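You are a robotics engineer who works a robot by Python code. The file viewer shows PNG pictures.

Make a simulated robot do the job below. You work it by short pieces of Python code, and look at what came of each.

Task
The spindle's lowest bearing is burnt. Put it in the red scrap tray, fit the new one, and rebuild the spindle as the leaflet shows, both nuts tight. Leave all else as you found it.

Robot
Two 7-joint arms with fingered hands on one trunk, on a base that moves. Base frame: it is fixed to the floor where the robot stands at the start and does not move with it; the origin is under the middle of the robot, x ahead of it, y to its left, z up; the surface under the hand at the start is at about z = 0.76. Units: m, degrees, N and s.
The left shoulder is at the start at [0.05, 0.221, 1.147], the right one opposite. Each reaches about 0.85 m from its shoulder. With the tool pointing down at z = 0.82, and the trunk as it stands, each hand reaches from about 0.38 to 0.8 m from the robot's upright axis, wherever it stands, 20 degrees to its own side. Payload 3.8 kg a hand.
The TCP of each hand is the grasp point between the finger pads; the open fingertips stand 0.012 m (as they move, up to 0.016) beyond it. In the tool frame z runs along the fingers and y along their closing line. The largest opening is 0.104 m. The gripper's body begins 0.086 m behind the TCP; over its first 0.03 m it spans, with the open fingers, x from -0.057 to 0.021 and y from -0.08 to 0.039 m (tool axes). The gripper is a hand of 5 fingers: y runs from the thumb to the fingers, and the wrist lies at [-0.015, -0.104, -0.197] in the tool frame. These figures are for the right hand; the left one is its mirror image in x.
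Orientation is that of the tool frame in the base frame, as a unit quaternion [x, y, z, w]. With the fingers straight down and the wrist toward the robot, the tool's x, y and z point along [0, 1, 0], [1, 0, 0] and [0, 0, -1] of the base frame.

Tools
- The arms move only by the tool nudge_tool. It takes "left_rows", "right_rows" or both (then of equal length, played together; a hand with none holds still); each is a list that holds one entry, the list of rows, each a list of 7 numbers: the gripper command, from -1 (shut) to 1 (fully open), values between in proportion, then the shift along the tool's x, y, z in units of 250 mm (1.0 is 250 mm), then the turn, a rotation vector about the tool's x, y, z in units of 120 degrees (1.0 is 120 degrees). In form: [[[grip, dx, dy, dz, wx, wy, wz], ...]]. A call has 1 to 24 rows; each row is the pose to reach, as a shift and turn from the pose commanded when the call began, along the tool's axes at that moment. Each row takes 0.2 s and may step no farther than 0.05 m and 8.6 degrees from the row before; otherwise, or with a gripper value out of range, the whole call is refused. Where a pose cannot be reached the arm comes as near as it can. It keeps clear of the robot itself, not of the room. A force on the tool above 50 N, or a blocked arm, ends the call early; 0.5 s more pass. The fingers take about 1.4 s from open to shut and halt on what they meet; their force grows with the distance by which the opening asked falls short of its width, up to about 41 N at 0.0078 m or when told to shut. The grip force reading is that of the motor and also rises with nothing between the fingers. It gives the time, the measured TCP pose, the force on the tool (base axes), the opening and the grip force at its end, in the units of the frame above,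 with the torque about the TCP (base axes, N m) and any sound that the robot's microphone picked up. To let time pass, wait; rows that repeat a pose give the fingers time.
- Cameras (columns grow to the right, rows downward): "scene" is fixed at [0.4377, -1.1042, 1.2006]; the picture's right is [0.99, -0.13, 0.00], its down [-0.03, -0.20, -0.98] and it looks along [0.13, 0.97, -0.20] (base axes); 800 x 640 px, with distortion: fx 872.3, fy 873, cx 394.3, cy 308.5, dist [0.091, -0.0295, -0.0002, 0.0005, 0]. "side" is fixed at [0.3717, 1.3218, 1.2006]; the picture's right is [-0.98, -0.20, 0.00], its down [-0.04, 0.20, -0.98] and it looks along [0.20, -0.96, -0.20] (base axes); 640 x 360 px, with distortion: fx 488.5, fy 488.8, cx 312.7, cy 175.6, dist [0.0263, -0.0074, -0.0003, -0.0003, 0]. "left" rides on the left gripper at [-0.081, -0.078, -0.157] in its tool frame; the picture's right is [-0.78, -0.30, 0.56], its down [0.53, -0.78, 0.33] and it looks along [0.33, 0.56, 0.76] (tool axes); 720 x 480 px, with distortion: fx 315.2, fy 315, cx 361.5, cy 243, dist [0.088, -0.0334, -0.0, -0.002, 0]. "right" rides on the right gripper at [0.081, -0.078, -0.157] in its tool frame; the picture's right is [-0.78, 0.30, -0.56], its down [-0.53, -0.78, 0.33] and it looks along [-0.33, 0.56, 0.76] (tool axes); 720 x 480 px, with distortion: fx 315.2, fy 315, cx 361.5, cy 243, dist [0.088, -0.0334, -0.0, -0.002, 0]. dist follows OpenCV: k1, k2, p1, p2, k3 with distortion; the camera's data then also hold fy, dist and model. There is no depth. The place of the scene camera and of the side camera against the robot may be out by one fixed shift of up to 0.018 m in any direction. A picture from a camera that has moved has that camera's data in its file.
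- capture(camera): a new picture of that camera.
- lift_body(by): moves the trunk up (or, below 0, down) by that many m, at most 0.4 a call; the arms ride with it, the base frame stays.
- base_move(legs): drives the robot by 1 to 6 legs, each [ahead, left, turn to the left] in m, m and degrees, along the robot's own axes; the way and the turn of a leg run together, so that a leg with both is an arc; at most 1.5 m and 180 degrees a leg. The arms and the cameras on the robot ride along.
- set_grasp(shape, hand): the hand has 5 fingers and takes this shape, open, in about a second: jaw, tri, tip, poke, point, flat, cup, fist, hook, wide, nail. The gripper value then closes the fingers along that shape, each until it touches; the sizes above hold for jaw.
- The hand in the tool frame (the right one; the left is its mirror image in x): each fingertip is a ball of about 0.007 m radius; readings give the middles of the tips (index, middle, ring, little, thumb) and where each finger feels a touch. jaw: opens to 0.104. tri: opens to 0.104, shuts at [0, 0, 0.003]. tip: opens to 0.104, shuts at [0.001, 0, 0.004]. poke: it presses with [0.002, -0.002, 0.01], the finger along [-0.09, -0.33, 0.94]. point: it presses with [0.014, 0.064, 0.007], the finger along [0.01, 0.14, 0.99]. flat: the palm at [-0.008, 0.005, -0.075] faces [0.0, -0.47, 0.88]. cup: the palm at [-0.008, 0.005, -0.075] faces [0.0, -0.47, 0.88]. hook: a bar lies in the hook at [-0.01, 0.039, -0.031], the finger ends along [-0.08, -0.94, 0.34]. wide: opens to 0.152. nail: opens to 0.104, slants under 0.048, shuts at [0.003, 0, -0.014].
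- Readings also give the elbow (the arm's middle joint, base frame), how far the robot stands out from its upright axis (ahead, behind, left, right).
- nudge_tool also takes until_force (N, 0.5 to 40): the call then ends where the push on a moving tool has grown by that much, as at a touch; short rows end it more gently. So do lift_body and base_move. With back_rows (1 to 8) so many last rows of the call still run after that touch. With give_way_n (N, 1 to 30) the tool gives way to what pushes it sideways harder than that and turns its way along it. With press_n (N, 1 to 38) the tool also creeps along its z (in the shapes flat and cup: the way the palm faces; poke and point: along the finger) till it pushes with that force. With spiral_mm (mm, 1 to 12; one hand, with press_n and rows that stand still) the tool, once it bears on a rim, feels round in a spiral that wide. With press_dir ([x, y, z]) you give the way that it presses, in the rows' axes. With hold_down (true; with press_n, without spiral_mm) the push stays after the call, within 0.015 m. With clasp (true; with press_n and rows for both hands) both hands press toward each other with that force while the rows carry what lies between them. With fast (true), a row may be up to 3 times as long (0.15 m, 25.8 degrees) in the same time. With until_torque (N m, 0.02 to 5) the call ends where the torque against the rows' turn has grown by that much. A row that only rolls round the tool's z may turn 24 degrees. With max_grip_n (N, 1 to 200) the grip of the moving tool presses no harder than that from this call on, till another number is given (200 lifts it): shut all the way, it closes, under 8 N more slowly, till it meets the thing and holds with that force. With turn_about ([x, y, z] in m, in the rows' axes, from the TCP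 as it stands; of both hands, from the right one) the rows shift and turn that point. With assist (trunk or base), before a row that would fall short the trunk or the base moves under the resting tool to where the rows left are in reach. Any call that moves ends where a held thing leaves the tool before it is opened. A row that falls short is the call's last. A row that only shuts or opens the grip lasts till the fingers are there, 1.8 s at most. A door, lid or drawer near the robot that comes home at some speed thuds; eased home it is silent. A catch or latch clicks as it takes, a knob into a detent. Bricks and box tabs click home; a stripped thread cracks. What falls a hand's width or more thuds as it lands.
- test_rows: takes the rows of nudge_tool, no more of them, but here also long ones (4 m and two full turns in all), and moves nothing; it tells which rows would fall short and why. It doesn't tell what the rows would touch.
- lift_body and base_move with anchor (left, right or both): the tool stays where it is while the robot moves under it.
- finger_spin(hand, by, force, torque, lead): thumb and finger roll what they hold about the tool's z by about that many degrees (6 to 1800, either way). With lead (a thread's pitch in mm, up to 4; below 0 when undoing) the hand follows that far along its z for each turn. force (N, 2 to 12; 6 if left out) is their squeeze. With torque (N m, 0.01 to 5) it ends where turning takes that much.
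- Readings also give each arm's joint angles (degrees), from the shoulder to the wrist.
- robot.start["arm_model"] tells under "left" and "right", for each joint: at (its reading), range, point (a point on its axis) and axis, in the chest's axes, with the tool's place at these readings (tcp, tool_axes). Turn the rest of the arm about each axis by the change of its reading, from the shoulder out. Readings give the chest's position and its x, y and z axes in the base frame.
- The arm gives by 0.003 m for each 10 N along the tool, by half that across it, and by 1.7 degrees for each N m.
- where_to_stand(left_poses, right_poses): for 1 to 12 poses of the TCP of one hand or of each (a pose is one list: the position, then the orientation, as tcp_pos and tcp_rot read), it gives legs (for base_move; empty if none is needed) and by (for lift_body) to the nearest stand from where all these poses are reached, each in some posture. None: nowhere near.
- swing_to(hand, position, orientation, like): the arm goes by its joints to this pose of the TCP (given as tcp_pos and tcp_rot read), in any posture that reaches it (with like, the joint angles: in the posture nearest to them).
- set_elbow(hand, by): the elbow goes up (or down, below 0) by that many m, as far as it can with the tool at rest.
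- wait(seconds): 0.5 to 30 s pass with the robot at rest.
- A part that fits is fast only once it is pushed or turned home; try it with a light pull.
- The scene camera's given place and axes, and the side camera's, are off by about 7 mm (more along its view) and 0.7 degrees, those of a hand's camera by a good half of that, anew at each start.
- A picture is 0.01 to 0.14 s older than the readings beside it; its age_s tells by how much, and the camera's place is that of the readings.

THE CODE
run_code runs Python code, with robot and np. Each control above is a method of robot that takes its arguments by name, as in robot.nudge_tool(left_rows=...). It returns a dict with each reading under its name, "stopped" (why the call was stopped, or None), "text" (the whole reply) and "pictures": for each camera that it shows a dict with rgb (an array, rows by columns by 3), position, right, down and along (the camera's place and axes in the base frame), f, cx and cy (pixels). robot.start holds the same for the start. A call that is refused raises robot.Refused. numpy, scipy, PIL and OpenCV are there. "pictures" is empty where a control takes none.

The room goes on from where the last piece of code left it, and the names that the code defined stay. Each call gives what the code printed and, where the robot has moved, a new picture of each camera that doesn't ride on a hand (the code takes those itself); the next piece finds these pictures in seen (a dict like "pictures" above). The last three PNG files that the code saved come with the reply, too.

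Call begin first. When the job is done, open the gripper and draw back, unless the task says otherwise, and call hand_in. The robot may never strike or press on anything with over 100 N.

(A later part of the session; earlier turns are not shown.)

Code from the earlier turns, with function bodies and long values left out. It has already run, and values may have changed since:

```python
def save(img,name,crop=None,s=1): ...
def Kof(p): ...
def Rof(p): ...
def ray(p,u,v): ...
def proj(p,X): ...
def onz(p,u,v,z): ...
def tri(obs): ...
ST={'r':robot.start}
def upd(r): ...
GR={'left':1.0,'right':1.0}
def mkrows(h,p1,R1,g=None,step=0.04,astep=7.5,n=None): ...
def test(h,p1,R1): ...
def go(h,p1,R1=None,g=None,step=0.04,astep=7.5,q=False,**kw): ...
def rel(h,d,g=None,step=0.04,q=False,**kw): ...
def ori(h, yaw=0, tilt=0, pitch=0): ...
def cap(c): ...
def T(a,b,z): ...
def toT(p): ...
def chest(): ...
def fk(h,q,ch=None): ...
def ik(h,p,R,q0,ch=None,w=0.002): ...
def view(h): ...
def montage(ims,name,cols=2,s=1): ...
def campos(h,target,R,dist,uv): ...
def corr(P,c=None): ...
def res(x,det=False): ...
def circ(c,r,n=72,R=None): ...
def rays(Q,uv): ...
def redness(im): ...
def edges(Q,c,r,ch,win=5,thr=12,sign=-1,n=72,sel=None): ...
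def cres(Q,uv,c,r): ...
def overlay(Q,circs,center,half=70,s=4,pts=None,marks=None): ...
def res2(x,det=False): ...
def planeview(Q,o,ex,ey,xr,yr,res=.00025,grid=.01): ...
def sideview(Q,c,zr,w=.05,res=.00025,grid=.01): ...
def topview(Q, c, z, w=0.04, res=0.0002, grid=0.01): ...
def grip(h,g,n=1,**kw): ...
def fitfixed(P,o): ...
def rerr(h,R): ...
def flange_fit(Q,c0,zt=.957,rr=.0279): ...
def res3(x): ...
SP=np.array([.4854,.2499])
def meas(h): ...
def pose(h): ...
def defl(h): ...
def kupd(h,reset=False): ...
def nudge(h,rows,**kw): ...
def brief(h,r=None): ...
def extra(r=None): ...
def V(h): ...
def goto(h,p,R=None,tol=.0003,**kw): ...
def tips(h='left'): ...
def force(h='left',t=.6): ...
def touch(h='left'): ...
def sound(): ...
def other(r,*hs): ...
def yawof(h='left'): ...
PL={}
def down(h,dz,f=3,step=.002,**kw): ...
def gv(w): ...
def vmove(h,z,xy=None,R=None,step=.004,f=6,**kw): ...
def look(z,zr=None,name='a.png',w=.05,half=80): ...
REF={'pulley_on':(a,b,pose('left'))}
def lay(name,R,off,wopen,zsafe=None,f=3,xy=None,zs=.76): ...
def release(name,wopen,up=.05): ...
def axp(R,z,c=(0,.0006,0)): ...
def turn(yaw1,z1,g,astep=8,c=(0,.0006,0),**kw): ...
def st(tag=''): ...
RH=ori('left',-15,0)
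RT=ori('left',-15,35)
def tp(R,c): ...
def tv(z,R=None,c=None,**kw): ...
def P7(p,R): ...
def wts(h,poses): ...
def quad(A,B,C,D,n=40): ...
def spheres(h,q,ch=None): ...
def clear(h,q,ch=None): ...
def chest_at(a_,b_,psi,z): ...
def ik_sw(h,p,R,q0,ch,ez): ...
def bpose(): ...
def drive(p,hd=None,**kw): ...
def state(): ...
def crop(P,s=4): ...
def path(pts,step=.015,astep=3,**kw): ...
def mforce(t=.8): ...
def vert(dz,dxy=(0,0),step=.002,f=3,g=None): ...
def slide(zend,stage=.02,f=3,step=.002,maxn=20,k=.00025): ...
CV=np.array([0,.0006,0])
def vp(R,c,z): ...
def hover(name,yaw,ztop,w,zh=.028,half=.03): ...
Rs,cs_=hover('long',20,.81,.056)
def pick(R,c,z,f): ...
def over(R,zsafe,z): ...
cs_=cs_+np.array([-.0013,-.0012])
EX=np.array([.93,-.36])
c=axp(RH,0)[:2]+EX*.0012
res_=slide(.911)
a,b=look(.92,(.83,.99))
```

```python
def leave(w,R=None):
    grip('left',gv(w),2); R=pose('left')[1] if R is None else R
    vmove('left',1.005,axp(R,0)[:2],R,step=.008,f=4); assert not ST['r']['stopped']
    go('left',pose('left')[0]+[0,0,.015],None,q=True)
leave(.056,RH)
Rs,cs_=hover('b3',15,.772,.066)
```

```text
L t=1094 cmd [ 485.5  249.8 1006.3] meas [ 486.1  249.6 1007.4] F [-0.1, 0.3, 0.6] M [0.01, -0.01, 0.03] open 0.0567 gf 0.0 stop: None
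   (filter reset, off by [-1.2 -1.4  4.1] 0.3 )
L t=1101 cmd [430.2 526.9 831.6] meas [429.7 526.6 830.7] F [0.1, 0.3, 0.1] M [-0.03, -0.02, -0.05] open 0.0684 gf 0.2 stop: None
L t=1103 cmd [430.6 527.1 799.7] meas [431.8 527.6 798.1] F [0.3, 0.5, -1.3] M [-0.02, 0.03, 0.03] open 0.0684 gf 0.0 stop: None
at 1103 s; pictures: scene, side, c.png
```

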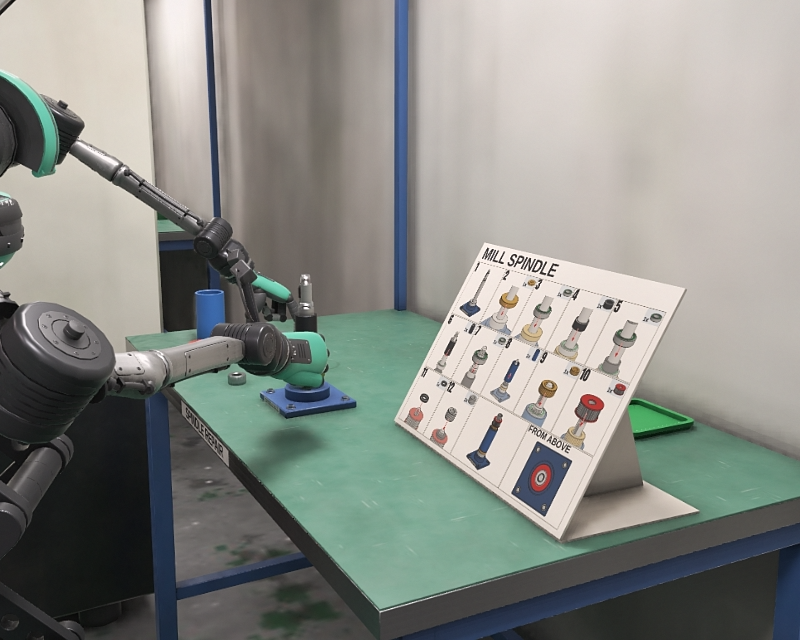

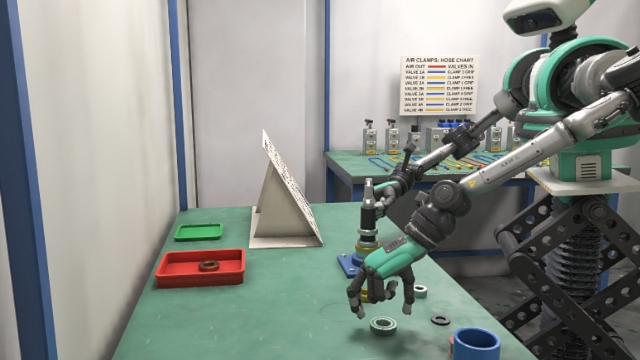

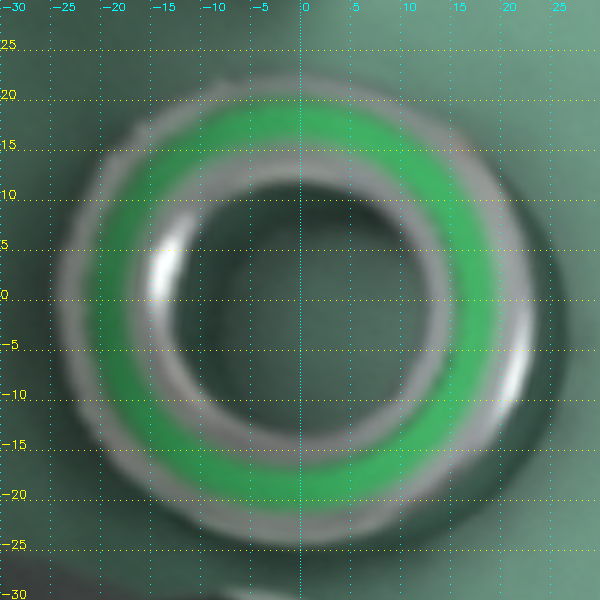

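```python
cs_=cs_+np.array([-.0006,.0006])
pick(Rs,cs_,.7732,8)
over(RH,1.02,.995)
a,b=look(.96,(.89,1.01))
montage([crop(a),crop(REF['b3_up'][0])],'b.png',2)
```

```text
L t=1105 cmd [429.7 527.8 791. ] meas [428.8 528.8 790.1] F [-0.2, 0.3, 0.0] M [-0.02, -0.01, -0.04] open 0.0684 gf 0.1 stop: None
L t=1108 cmd [429.7 527.7 773.2] meas [429.3 528.7 773.2] F [-0.1, -0.5, 0.3] M [-0.01, 0.0, 0.02] open 0.0684 gf 0.0 stop: None
L t=1110 cmd [429.7 527.7 773.2] meas [429.4 529.  773.1] F [0.1, -0.1, 0.8] M [-0.03, -0.03, 0.01] open 0.0391 gf 5.4 stop: None
   | left_mean force: [0.28, 0.05, 0.32] | left_touch: [[-0.0073, 0.0195, 0.004], [0.0078, 0.0174, 0.0039], -, -, [0.0005, -0.027, 0.0026]] | right_mean force: [-0.14, 0.09, 0.26]
L t=1112 cmd [429.8 528.  787.9] meas [430.6 529.6 786. ] F [-0.3, -0.3, -0.6] M [-0.02, 0.02, -0.04] open 0.0374 gf 8.0 stop: None
   | left_touch: [[-0.0069, 0.0191, 0.0038], [0.0075, 0.0178, 0.0039], -, -, [0.001, -0.0257, 0.0035]]
L t=1120 cmd [485.  250.  994.8] meas [485.4 249.8 994.3] F [-0.7, 0.0, 0.4] M [-0.01, -0.02, -0.01] open 0.0381 gf 8.1 stop: None
   | left_touch: [[-0.0082, 0.0188, 0.0037], [0.0076, 0.0181, 0.0041], -, -, [0.0011, -0.0264, 0.0031]]
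at 1120 s; pictures: scene, side, a.png, b.png
```

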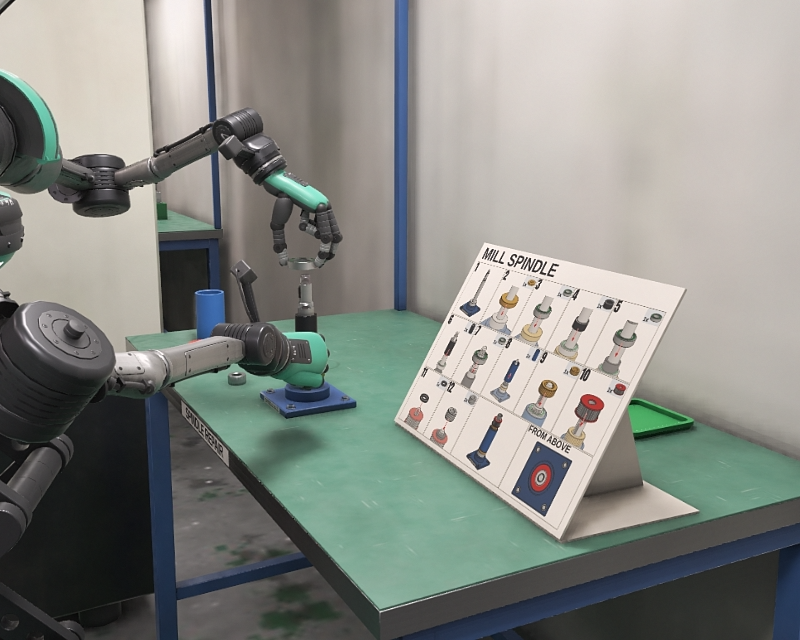

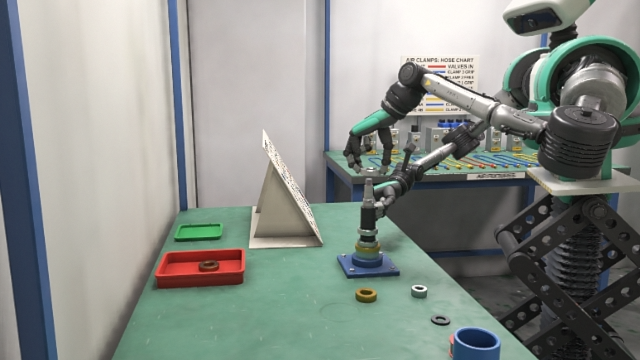

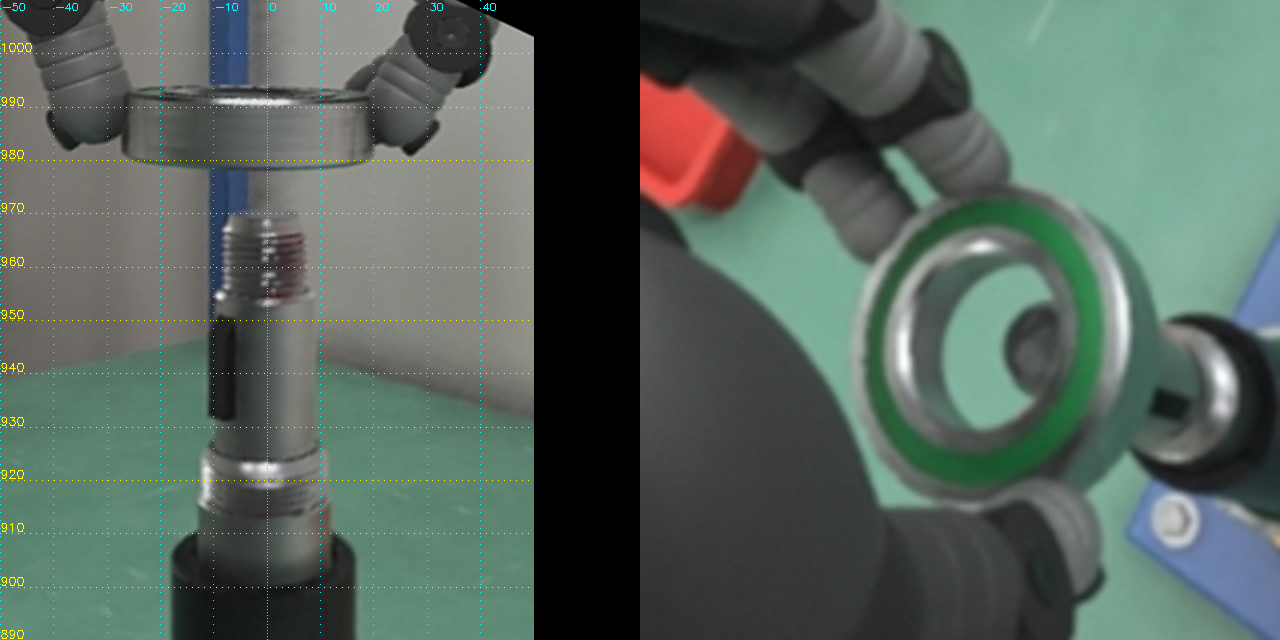

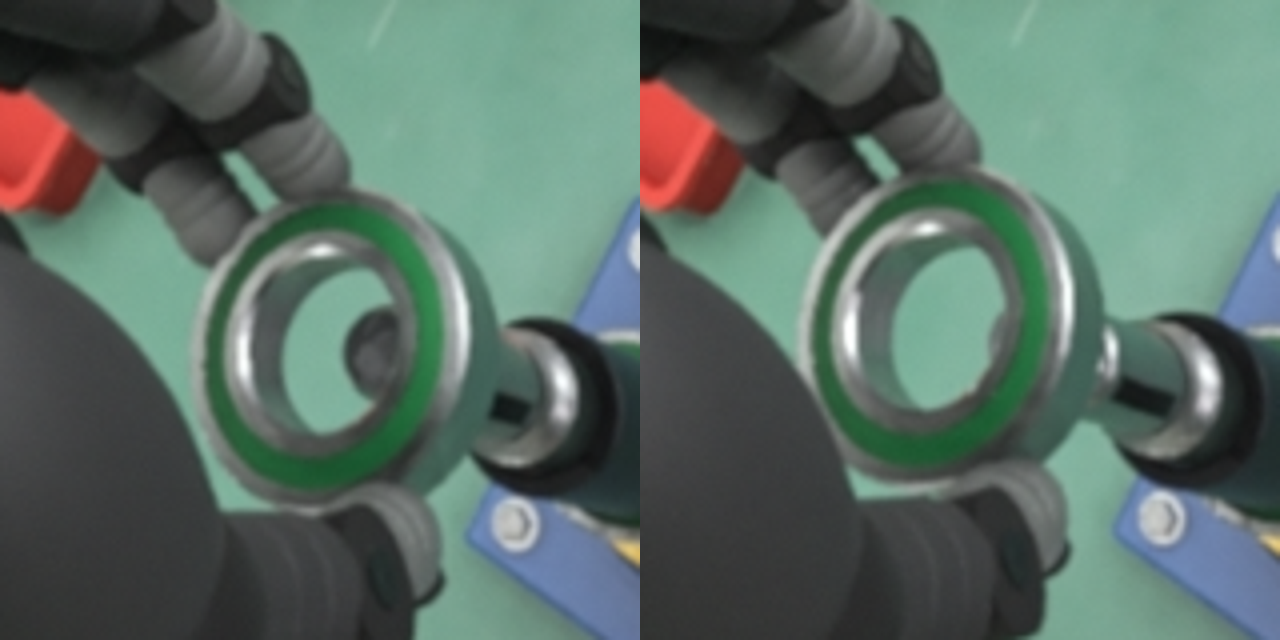

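```python
c=axp(RH,0)[:2]+EX*.003
goto('left',[*c,.99],RH,step=.003)
a,b=look(.96,(.89,1.01))
montage([topview(a,SP,.971,.03,.0001,.005),topview(a,SP,.988,.03,.0001,.005)],'b.png',2)
```

```text
L t=1121 cmd [487.7 248.8 990. ] meas [488.3 248.3 989.5] F [0.4, 0.6, -2.5] M [-0.02, 0.0, 0.01] open 0.0381 gf 7.7 stop: None
   | left_touch: [[-0.0063, 0.0187, 0.0039], [0.0081, 0.0185, 0.004], -, -, [0.0011, -0.0275, 0.0024]]
at 1121 s; pictures: scene, side, a.png, b.png
```

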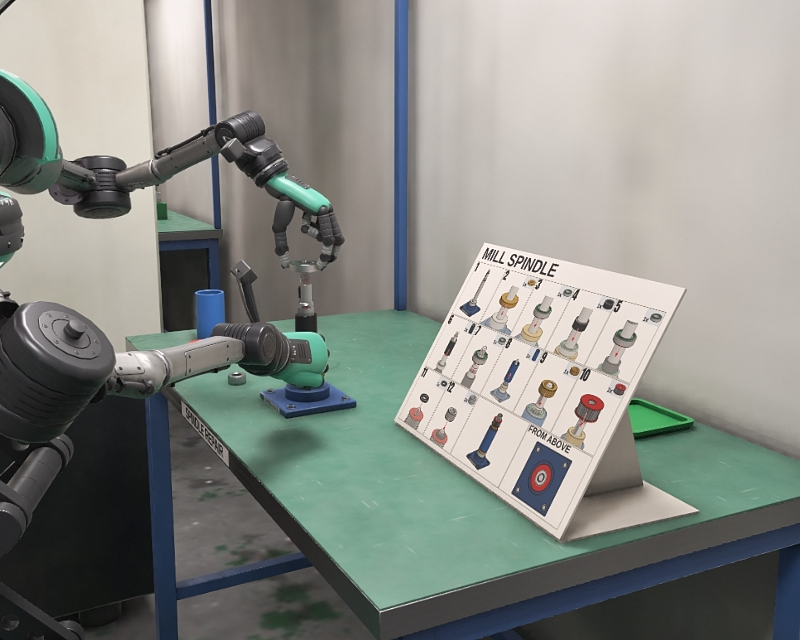

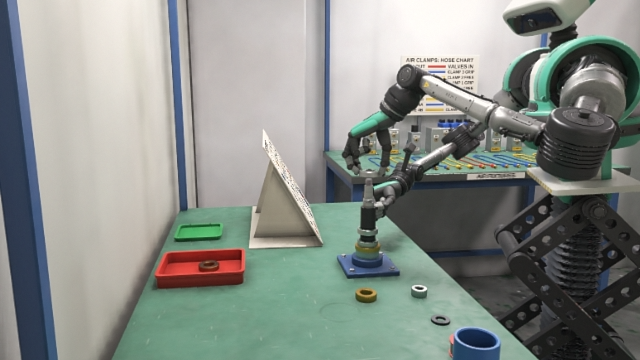

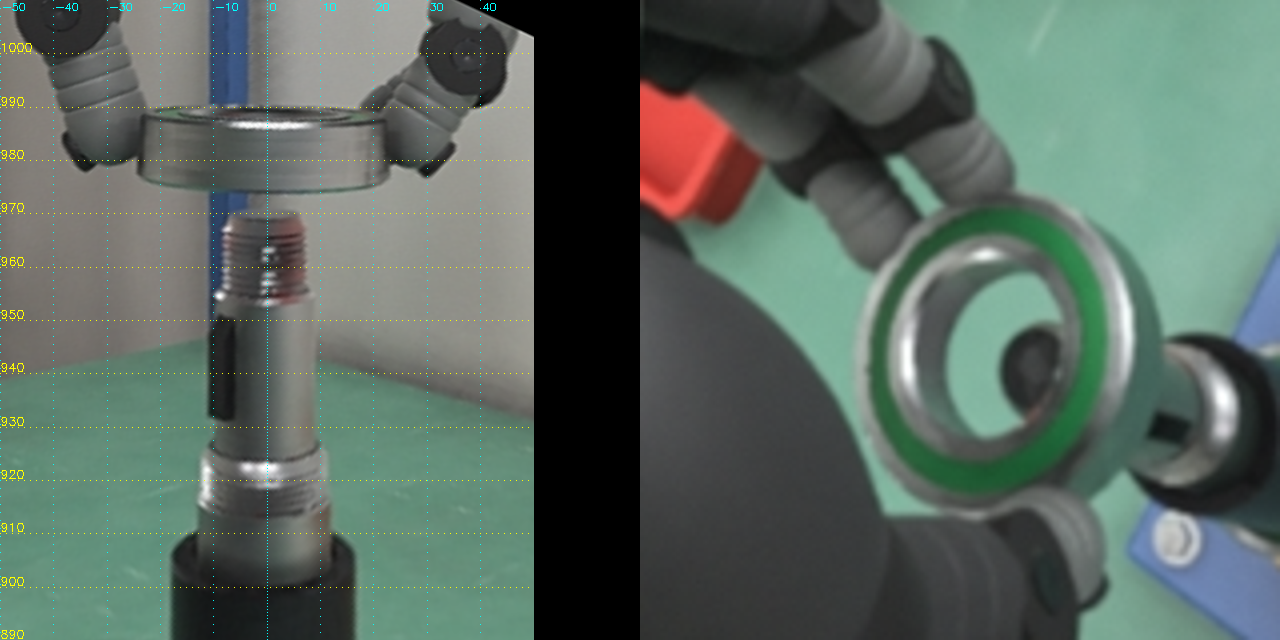

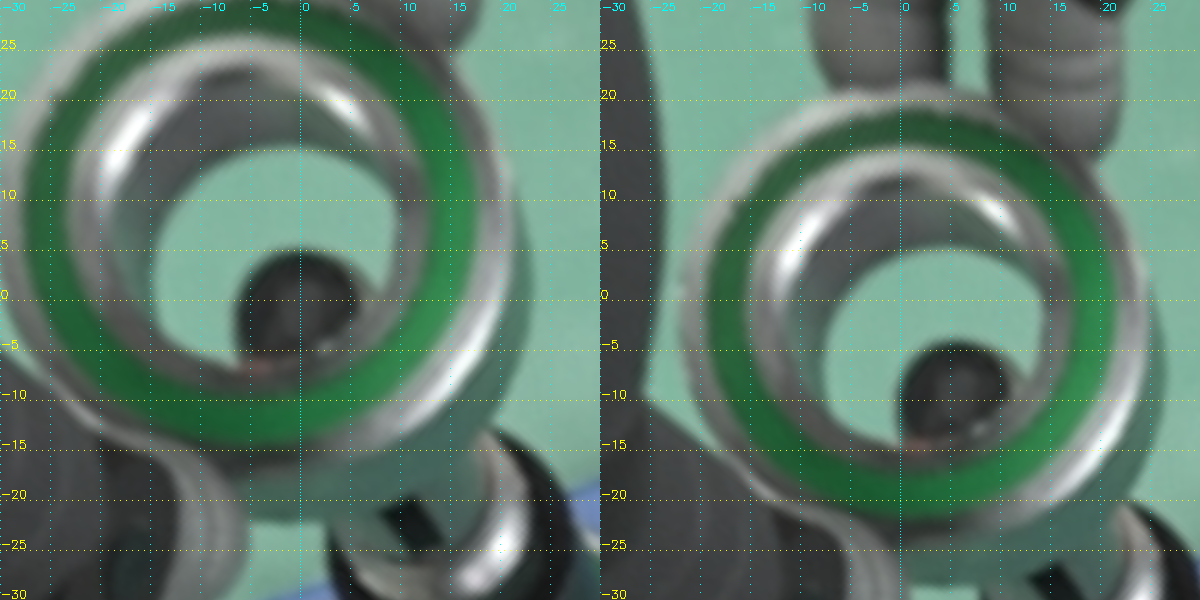

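```python
c=c+np.array([.0003,.0008])
vmove('left',.975,c,RH,step=.002,f=2.5); assert not ST['r']['stopped']
res_=slide(.924); print(res_); assert res_=='end'
vert(-.011,step=.001,f=5); brief('left'); print(sound())
assert ST['r']['stopped'] and abs(pose('left')[0][2]-.918)<.003
leave(.066,RH)
b=V('right'); montage([sideview(b,SP,(.78,1.0),.05,.00025),sideview(REF['housing_up'][1],SP,(.78,1.0),.05,.00025)],'a.png',2)
Rs,cs_=hover('housing',25,.862,.078,half=.04)
```

```text
L t=1123 cmd [488.1 249.6 975.1] meas [489.1 248.8 975.6] F [-0.5, -0.5, -1.4] M [-0.03, -0.01, 0.02] open 0.0381 gf 8.4 stop: None
   | left_touch: [[-0.0069, 0.0183, 0.0038], [0.0073, 0.0181, 0.0041], -, -, [0.0012, -0.0271, 0.0032]]
  z 975.1 F [-0.31 -0.12 -1.2 ] op 0.0381 left_touch: [[-0.0075, 0.0194, 0.0043], [0.0082, 0.0175, 0.0032], -, -, [0.001, -0.0274, 0.0021]]
  z 955.2 F [ 0.   -0.02 -0.98] op 0.0381 left_touch: [[-0.0078, 0.019, 0.0043], [0.0087, 0.0179, 0.0041], -, -, [0.0008, -0.0267, 0.003]]
  z 935.4 F [ 0.    0.21 -0.83] op 0.0371 left_touch: [[-0.0071, 0.0185, 0.0042], [0.008, 0.0183, 0.0038], -, -, [0.0008, -0.0275, 0.0033]]
  z 924.0 F [ 1.2   0.5  -0.66] op 0.037 left_touch: [[-0.0075, 0.019, 0.0032], [0.0077, 0.018, 0.0023], -, -, [0.0007, -0.0268, 0.0031]]
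end
L t=1135 cmd [487.8 249.8 919. ] meas [488.3 249.9 919.1] F [3.0, 0.4, 0.3] M [0.02, -0.02, 0.02] open 0.0366 gf 7.6 stop: stopped in row 10 (left hand): the force on the tool changed by as much as was asked; the commanded pose now lies on the row's line, as far along as the tool got
[]
L t=1140 cmd [ 484.   249.9 1004.2] meas [ 482.6  249.7 1002.8] F [0.4, -0.5, 0.4] M [0.03, 0.0, 0.02] open 0.0684 gf 0.1 stop: None
L t=1148 cmd [300.6 710.1 922.1] meas [300.7 710.9 922.4] F [0.3, 0.9, -0.2] M [0.02, 0.01, 0.0] open 0.0799 gf 0.1 stop: None
L t=1150 cmd [300.9 709.9 890.2] meas [302.2 710.1 891.4] F [-0.3, 0.7, -0.1] M [0.01, -0.01, -0.02] open 0.0799 gf 0.0 stop: None
at 1150 s; pictures: scene, side, a.png, c.png
```

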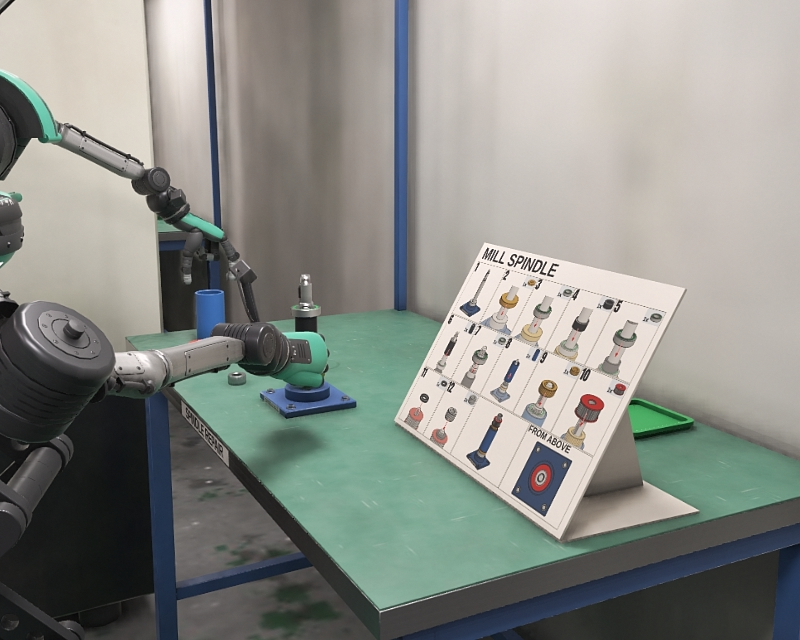

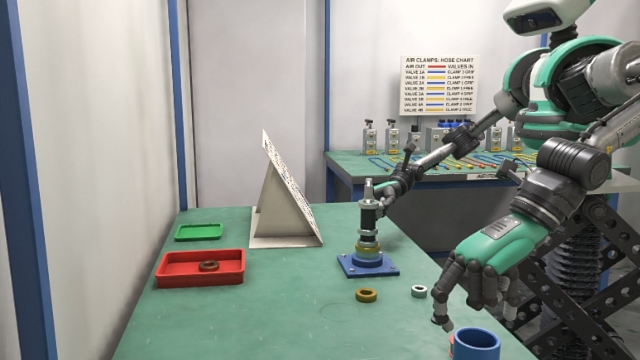

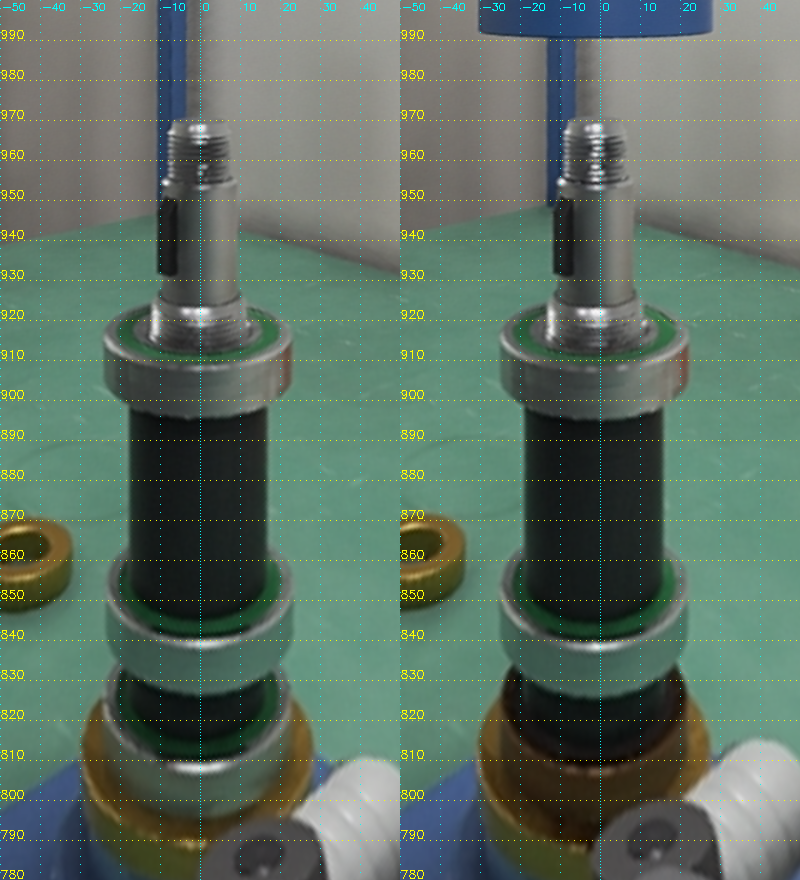

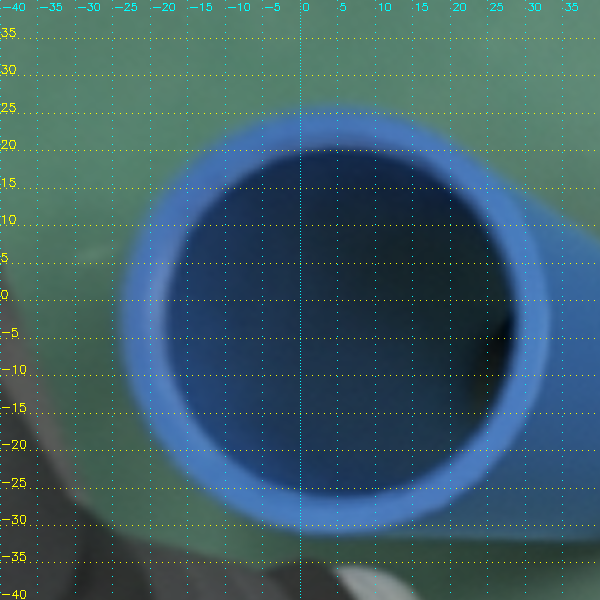

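```python
cs_=cs_+np.array([-.0024,-.0042])
goto('left',vp(Rs,cs_,.878),Rs,step=.004)
a=V('left'); save(topview(a,cs_,.862,.04,.04/300,.005),'c.png')
vmove('left',.8545,vp(Rs,cs_,0)[:2],Rs,step=.002,f=2.5); assert not ST['r']['stopped']
grip('left',-1,3,max_grip_n=16); brief('left'); extra()
rel('left',[0,0,.02],step=.003)
over(RH,1.10,1.078)
a,b=look(.96,(.89,1.03))
montage([crop(a),crop(REF['housing_up'][0]),sideview(V('scene'),SP,(.90,1.10),.1,.2/640),sideview(V('side'),SP,(.90,1.10),.1,.2/640)],'b.png',2)
```

```text
L t=1151 cmd [298.3 705.9 878.1] meas [298.6 707.1 879. ] F [0.1, 0.4, 0.4] M [-0.03, -0.01, 0.01] open 0.0799 gf 0.0 stop: None
L t=1154 cmd [298.2 705.7 854.5] meas [298.1 706.3 854.8] F [0.2, 0.6, 0.5] M [-0.02, -0.01, 0.0] open 0.0799 gf 0.1 stop: None
L t=1157 cmd [298.2 705.8 854.5] meas [298.3 706.5 854.3] F [0.5, 0.8, 0.1] M [0.01, -0.05, -0.01] open 0.0491 gf 15.9 stop: None
   | left_mean force: [0.29, 0.34, -0.07] | left_touch: [[-0.0081, 0.0278, 0.0041], [0.0071, 0.0287, 0.0048], -, -, [-0.0009, -0.0272, 0.003]] | right_mean force: [-0.05, -0.05, -0.04]
L t=1159 cmd [298.2 705.9 874.6] meas [297.4 707.  874.2] F [0.0, 0.8, -5.4] M [0.01, 0.03, -0.01] open 0.0487 gf 16.7 stop: None
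   | left_touch: [[-0.0081, 0.0276, 0.0039], [0.007, 0.0288, 0.0042], -, -, [-0.0011, -0.0271, 0.0034]]
L t=1169 cmd [ 484.6  250.1 1078.1] meas [ 484.2  250.2 1076.8] F [0.3, 0.2, -5.3] M [0.0, 0.0, 0.0] open 0.0483 gf 16.4 stop: None
   | left_touch: [[-0.0081, 0.0287, 0.0048], [0.0069, 0.0274, 0.0041], -, -, [-0.0016, -0.0264, 0.0031]]
at 1169 s; pictures: scene, side, c.png, a.png, b.png
```

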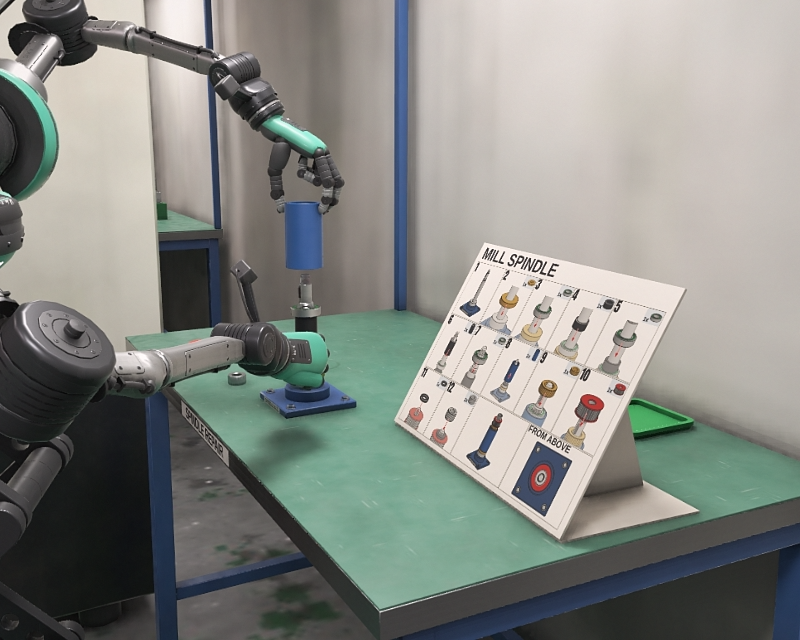

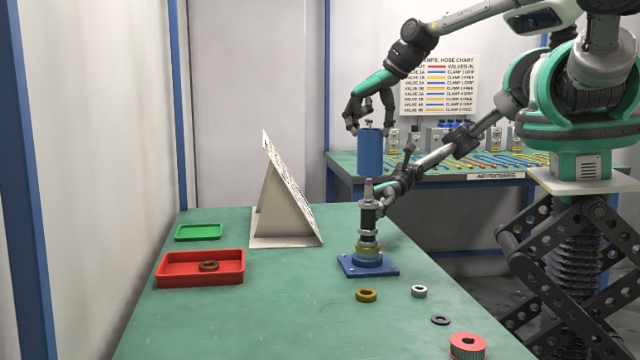

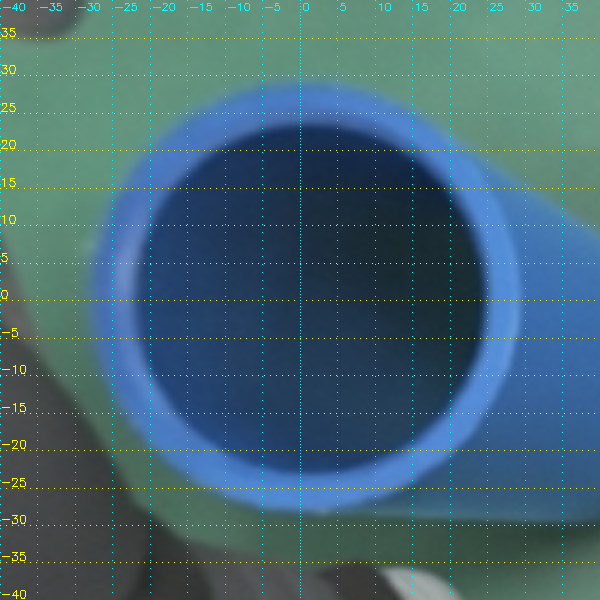

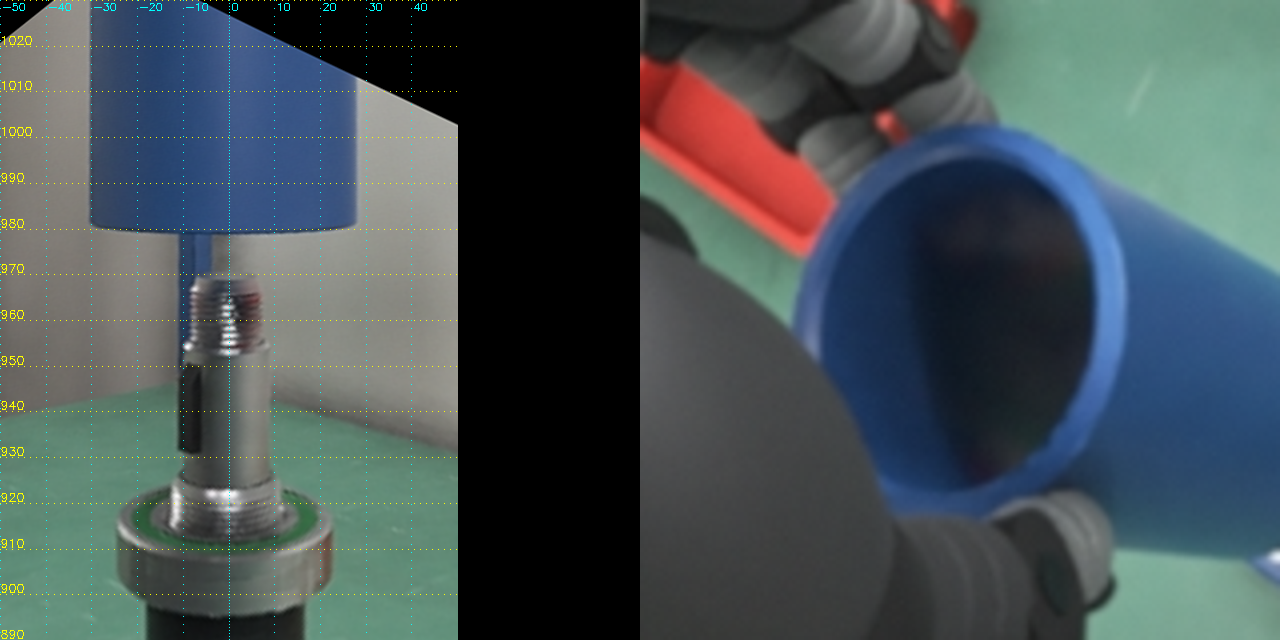

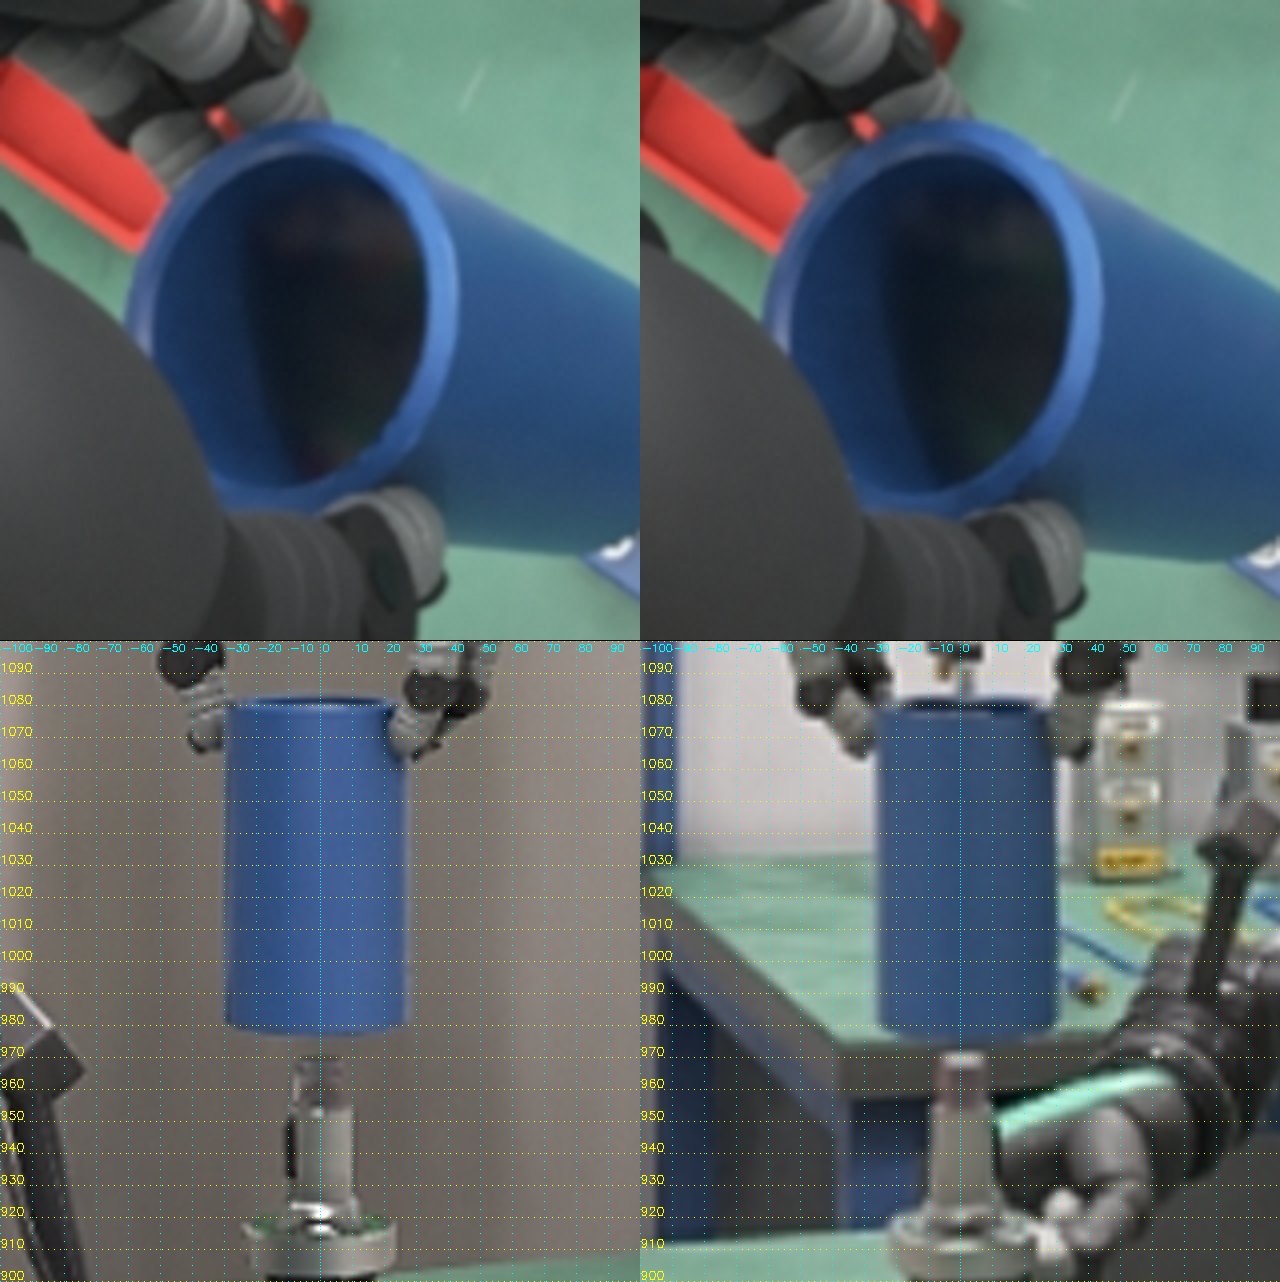

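```python
print(ST['r']['left_joint angles'],ST['r']['left_elbow'])
go('left',axp(RH,1.10),RH,step=.005,q=True)
other(robot.set_elbow(hand='left',by=-0.2),'left'); print(ST['r']['left_joint angles'],ST['r']['left_elbow']); brief('left'); extra()
goto('left',axp(RH,1.08),RH,step=.005)
vmove('left',1.05,axp(RH,0)[:2],RH,step=.003,f=3)
vmove('left',1.022,axp(RH,0)[:2],RH,step=.002,f=3)
print(ST['r']['left_joint angles'],ST['r']['left_elbow'])
a=V('left');b=V('right')
montage([sideview(b,SP,(.88,1.0),.05,.12/640),sideview(a,SP,(.86,1.0),.05,.14/640,None)],'a.png',2)
save(overlay(a,[([*SP,.916],.0235),([*SP,.925],.0287)],[*SP,.925],55,7),'b.png')
```

```text
[-4.5, 126.3, 15.2, 120.1, 105.2, -40.3, 28.7] [0.1051, 0.4493, 1.3478]
   (filter reset, off by [ 2.3 -1.4  4.9] 0.3 )
[-60.1, 104.6, 86.4, 118.6, 86.2, -71.1, 30.5] [0.1425, 0.4924, 1.2154]
L t=1173 cmd [ 485.3  249.9 1102.3] meas [ 485.3  249.9 1102.3] F [0.7, 0.0, -0.6] M [0.06, 0.02, -0.03] open 0.0479 gf 15.8 stop: None
   | left_touch: [[-0.0089, 0.0276, 0.0042], [0.0063, 0.0281, 0.0037], -, -, [-0.0007, -0.0276, 0.003]] | left hand out of reach, approached as far as the arm can: row 1
   (filter reset, off by [-0.3  1.5 -4.3] 0.4 )
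L t=1176 cmd [ 484.8  250.2 1080.5] meas [ 484.6  250.5 1080.2] F [-0.1, 0.3, -5.0] M [0.02, 0.02, 0.02] open 0.0475 gf 15.6 stop: None
   | left_touch: [[-0.0084, 0.0274, 0.004], [0.0071, 0.0285, 0.0039], -, -, [0.0002, -0.0276, 0.0034]]
L t=1178 cmd [ 484.5  250.2 1050.3] meas [ 483.5  250.9 1050. ] F [-0.3, -0.1, -5.3] M [0.05, 0.05, -0.06] open 0.0482 gf 16.3 stop: None
   | left_touch: [[-0.0084, 0.0281, 0.0034], [0.0074, 0.0279, 0.0036], -, -, [-0.0014, -0.0273, 0.0035]]
L t=1182 cmd [ 485.   250.1 1022.2] meas [ 485.7  250.3 1021.3] F [0.5, 0.3, -5.0] M [0.0, 0.01, -0.05] open 0.0482 gf 16.4 stop: None
   | left_touch: [[-0.0076, 0.0289, 0.0039], [0.0073, 0.0286, 0.0052], -, -, [0.0001, -0.0272, 0.0035]]
[-45.0, 103.8, 56.5, 122.5, 79.7, -57.1, 34.7] [0.1313, 0.4979, 1.2176]
at 1182 s; pictures: scene, side, a.png, b.png
```

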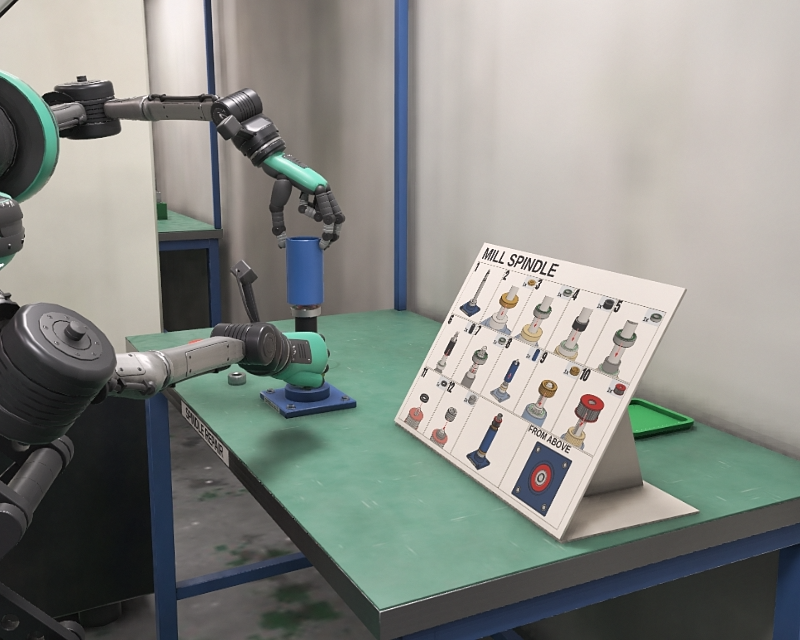

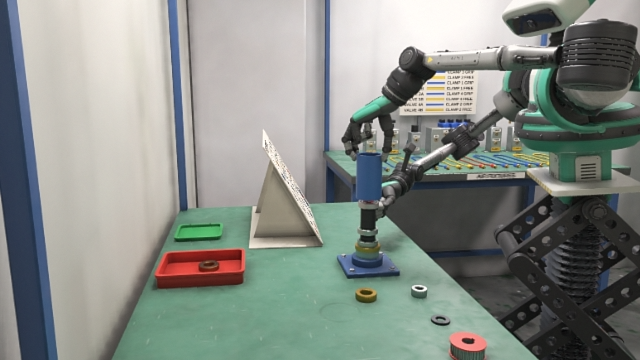

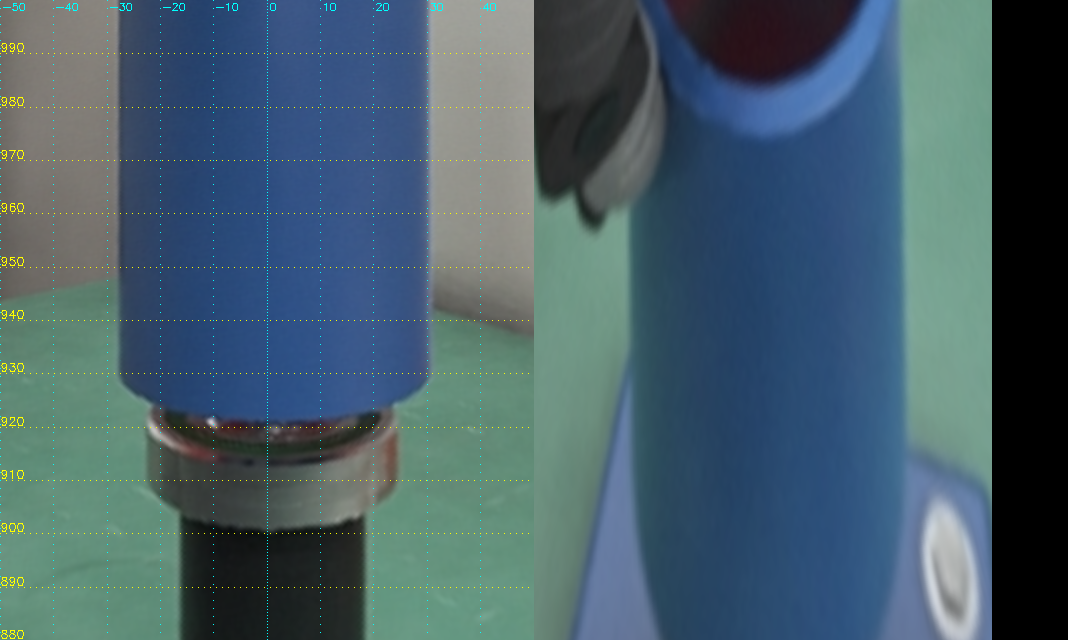

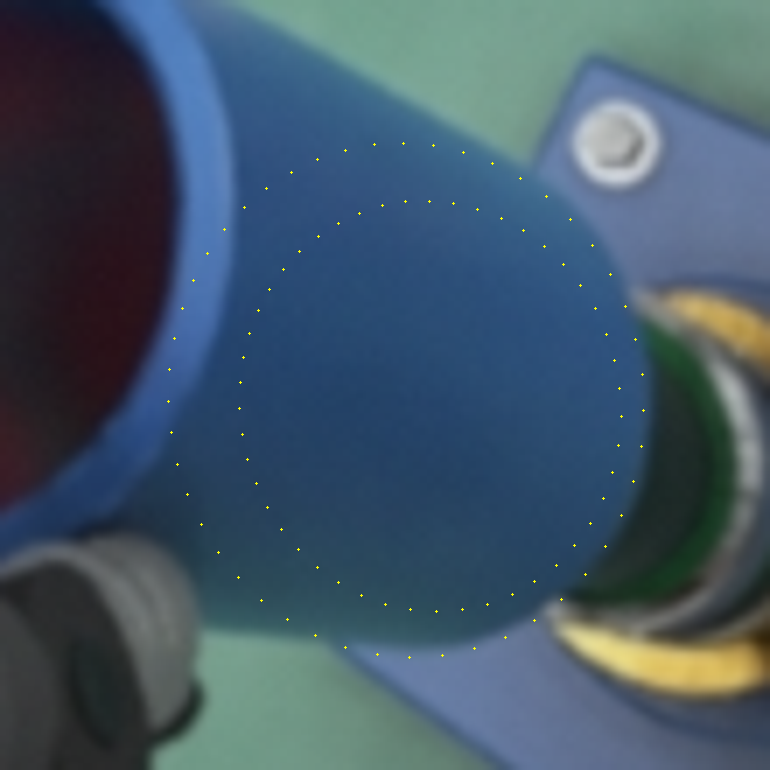

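```python
kupd('right',True)
t=test('left',axp(RH,.905),RH).split('\n')[0]; print(t); assert 'every row' in t
vert(0,(0,.0007),f=None)
res_=slide(.918,stage=.015,f=4,step=.0015,maxn=16); print(res_, ST['r']['left_joint angles'])
a,b=look(.92,(.79,.99))
```

```text
every row is in reach
  z 1022.2 F [-0.37 -0.04 -5.26] op 0.0482 left_touch: [[-0.008, 0.0279, 0.0048], [0.0066, 0.0275, 0.0042], -, -, [-0.0002, -0.0272, 0.0024]]
  z 1007.3 F [ 0.11  0.06 -5.2 ] op 0.0482 left_touch: [[-0.0072, 0.0277, 0.0045], [0.0064, 0.0285, 0.0045], -, -, [-0.0011, -0.0271, 0.0026]]
  z 992.2 F [-0.17 -0.2  -5.12] op 0.0481 left_touch: [[-0.0081, 0.0277, 0.0042], [0.0073, 0.0276, 0.0042], -, -, [-0.0027, -0.0284, 0.0031]]
  z 977.4 F [-0.26 -0.01 -5.18] op 0.0483 left_touch: [[-0.0079, 0.0284, 0.004], [0.0062, 0.0287, 0.0041], -, -, [0.0002, -0.0272, 0.0032]]
  z 962.4 F [ 0.17  0.03 -5.07] op 0.0479 left_touch: [[-0.0075, 0.0286, 0.0042], [0.0065, 0.0276, 0.0031], -, -, [-0.0017, -0.0263, 0.003]]
  z 947.5 F [-0.15  0.04 -4.95] op 0.0479 left_touch: [[-0.0082, 0.0281, 0.0035], [0.0067, 0.0283, 0.0041], -, -, [-0.0011, -0.0272, 0.0033]]
  z 932.4 F [ 0.41 -0.09 -5.14] op 0.0479 left_touch: [[-0.009, 0.0282, 0.0038], [0.0073, 0.0275, 0.0041], -, -, [-0.0015, -0.0269, 0.0035]]
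  z 918.0 F [ 0.34 -0.17 -4.95] op 0.0482 left_touch: [[-0.0085, 0.0277, 0.0041], [0.0073, 0.0283, 0.0043], -, -, [-0.0007, -0.0272, 0.0031]]
end [-47.0, 108.5, 38.3, 121.8, 63.6, -40.6, 46.3]
at 1206 s; pictures: scene, side, a.png
```

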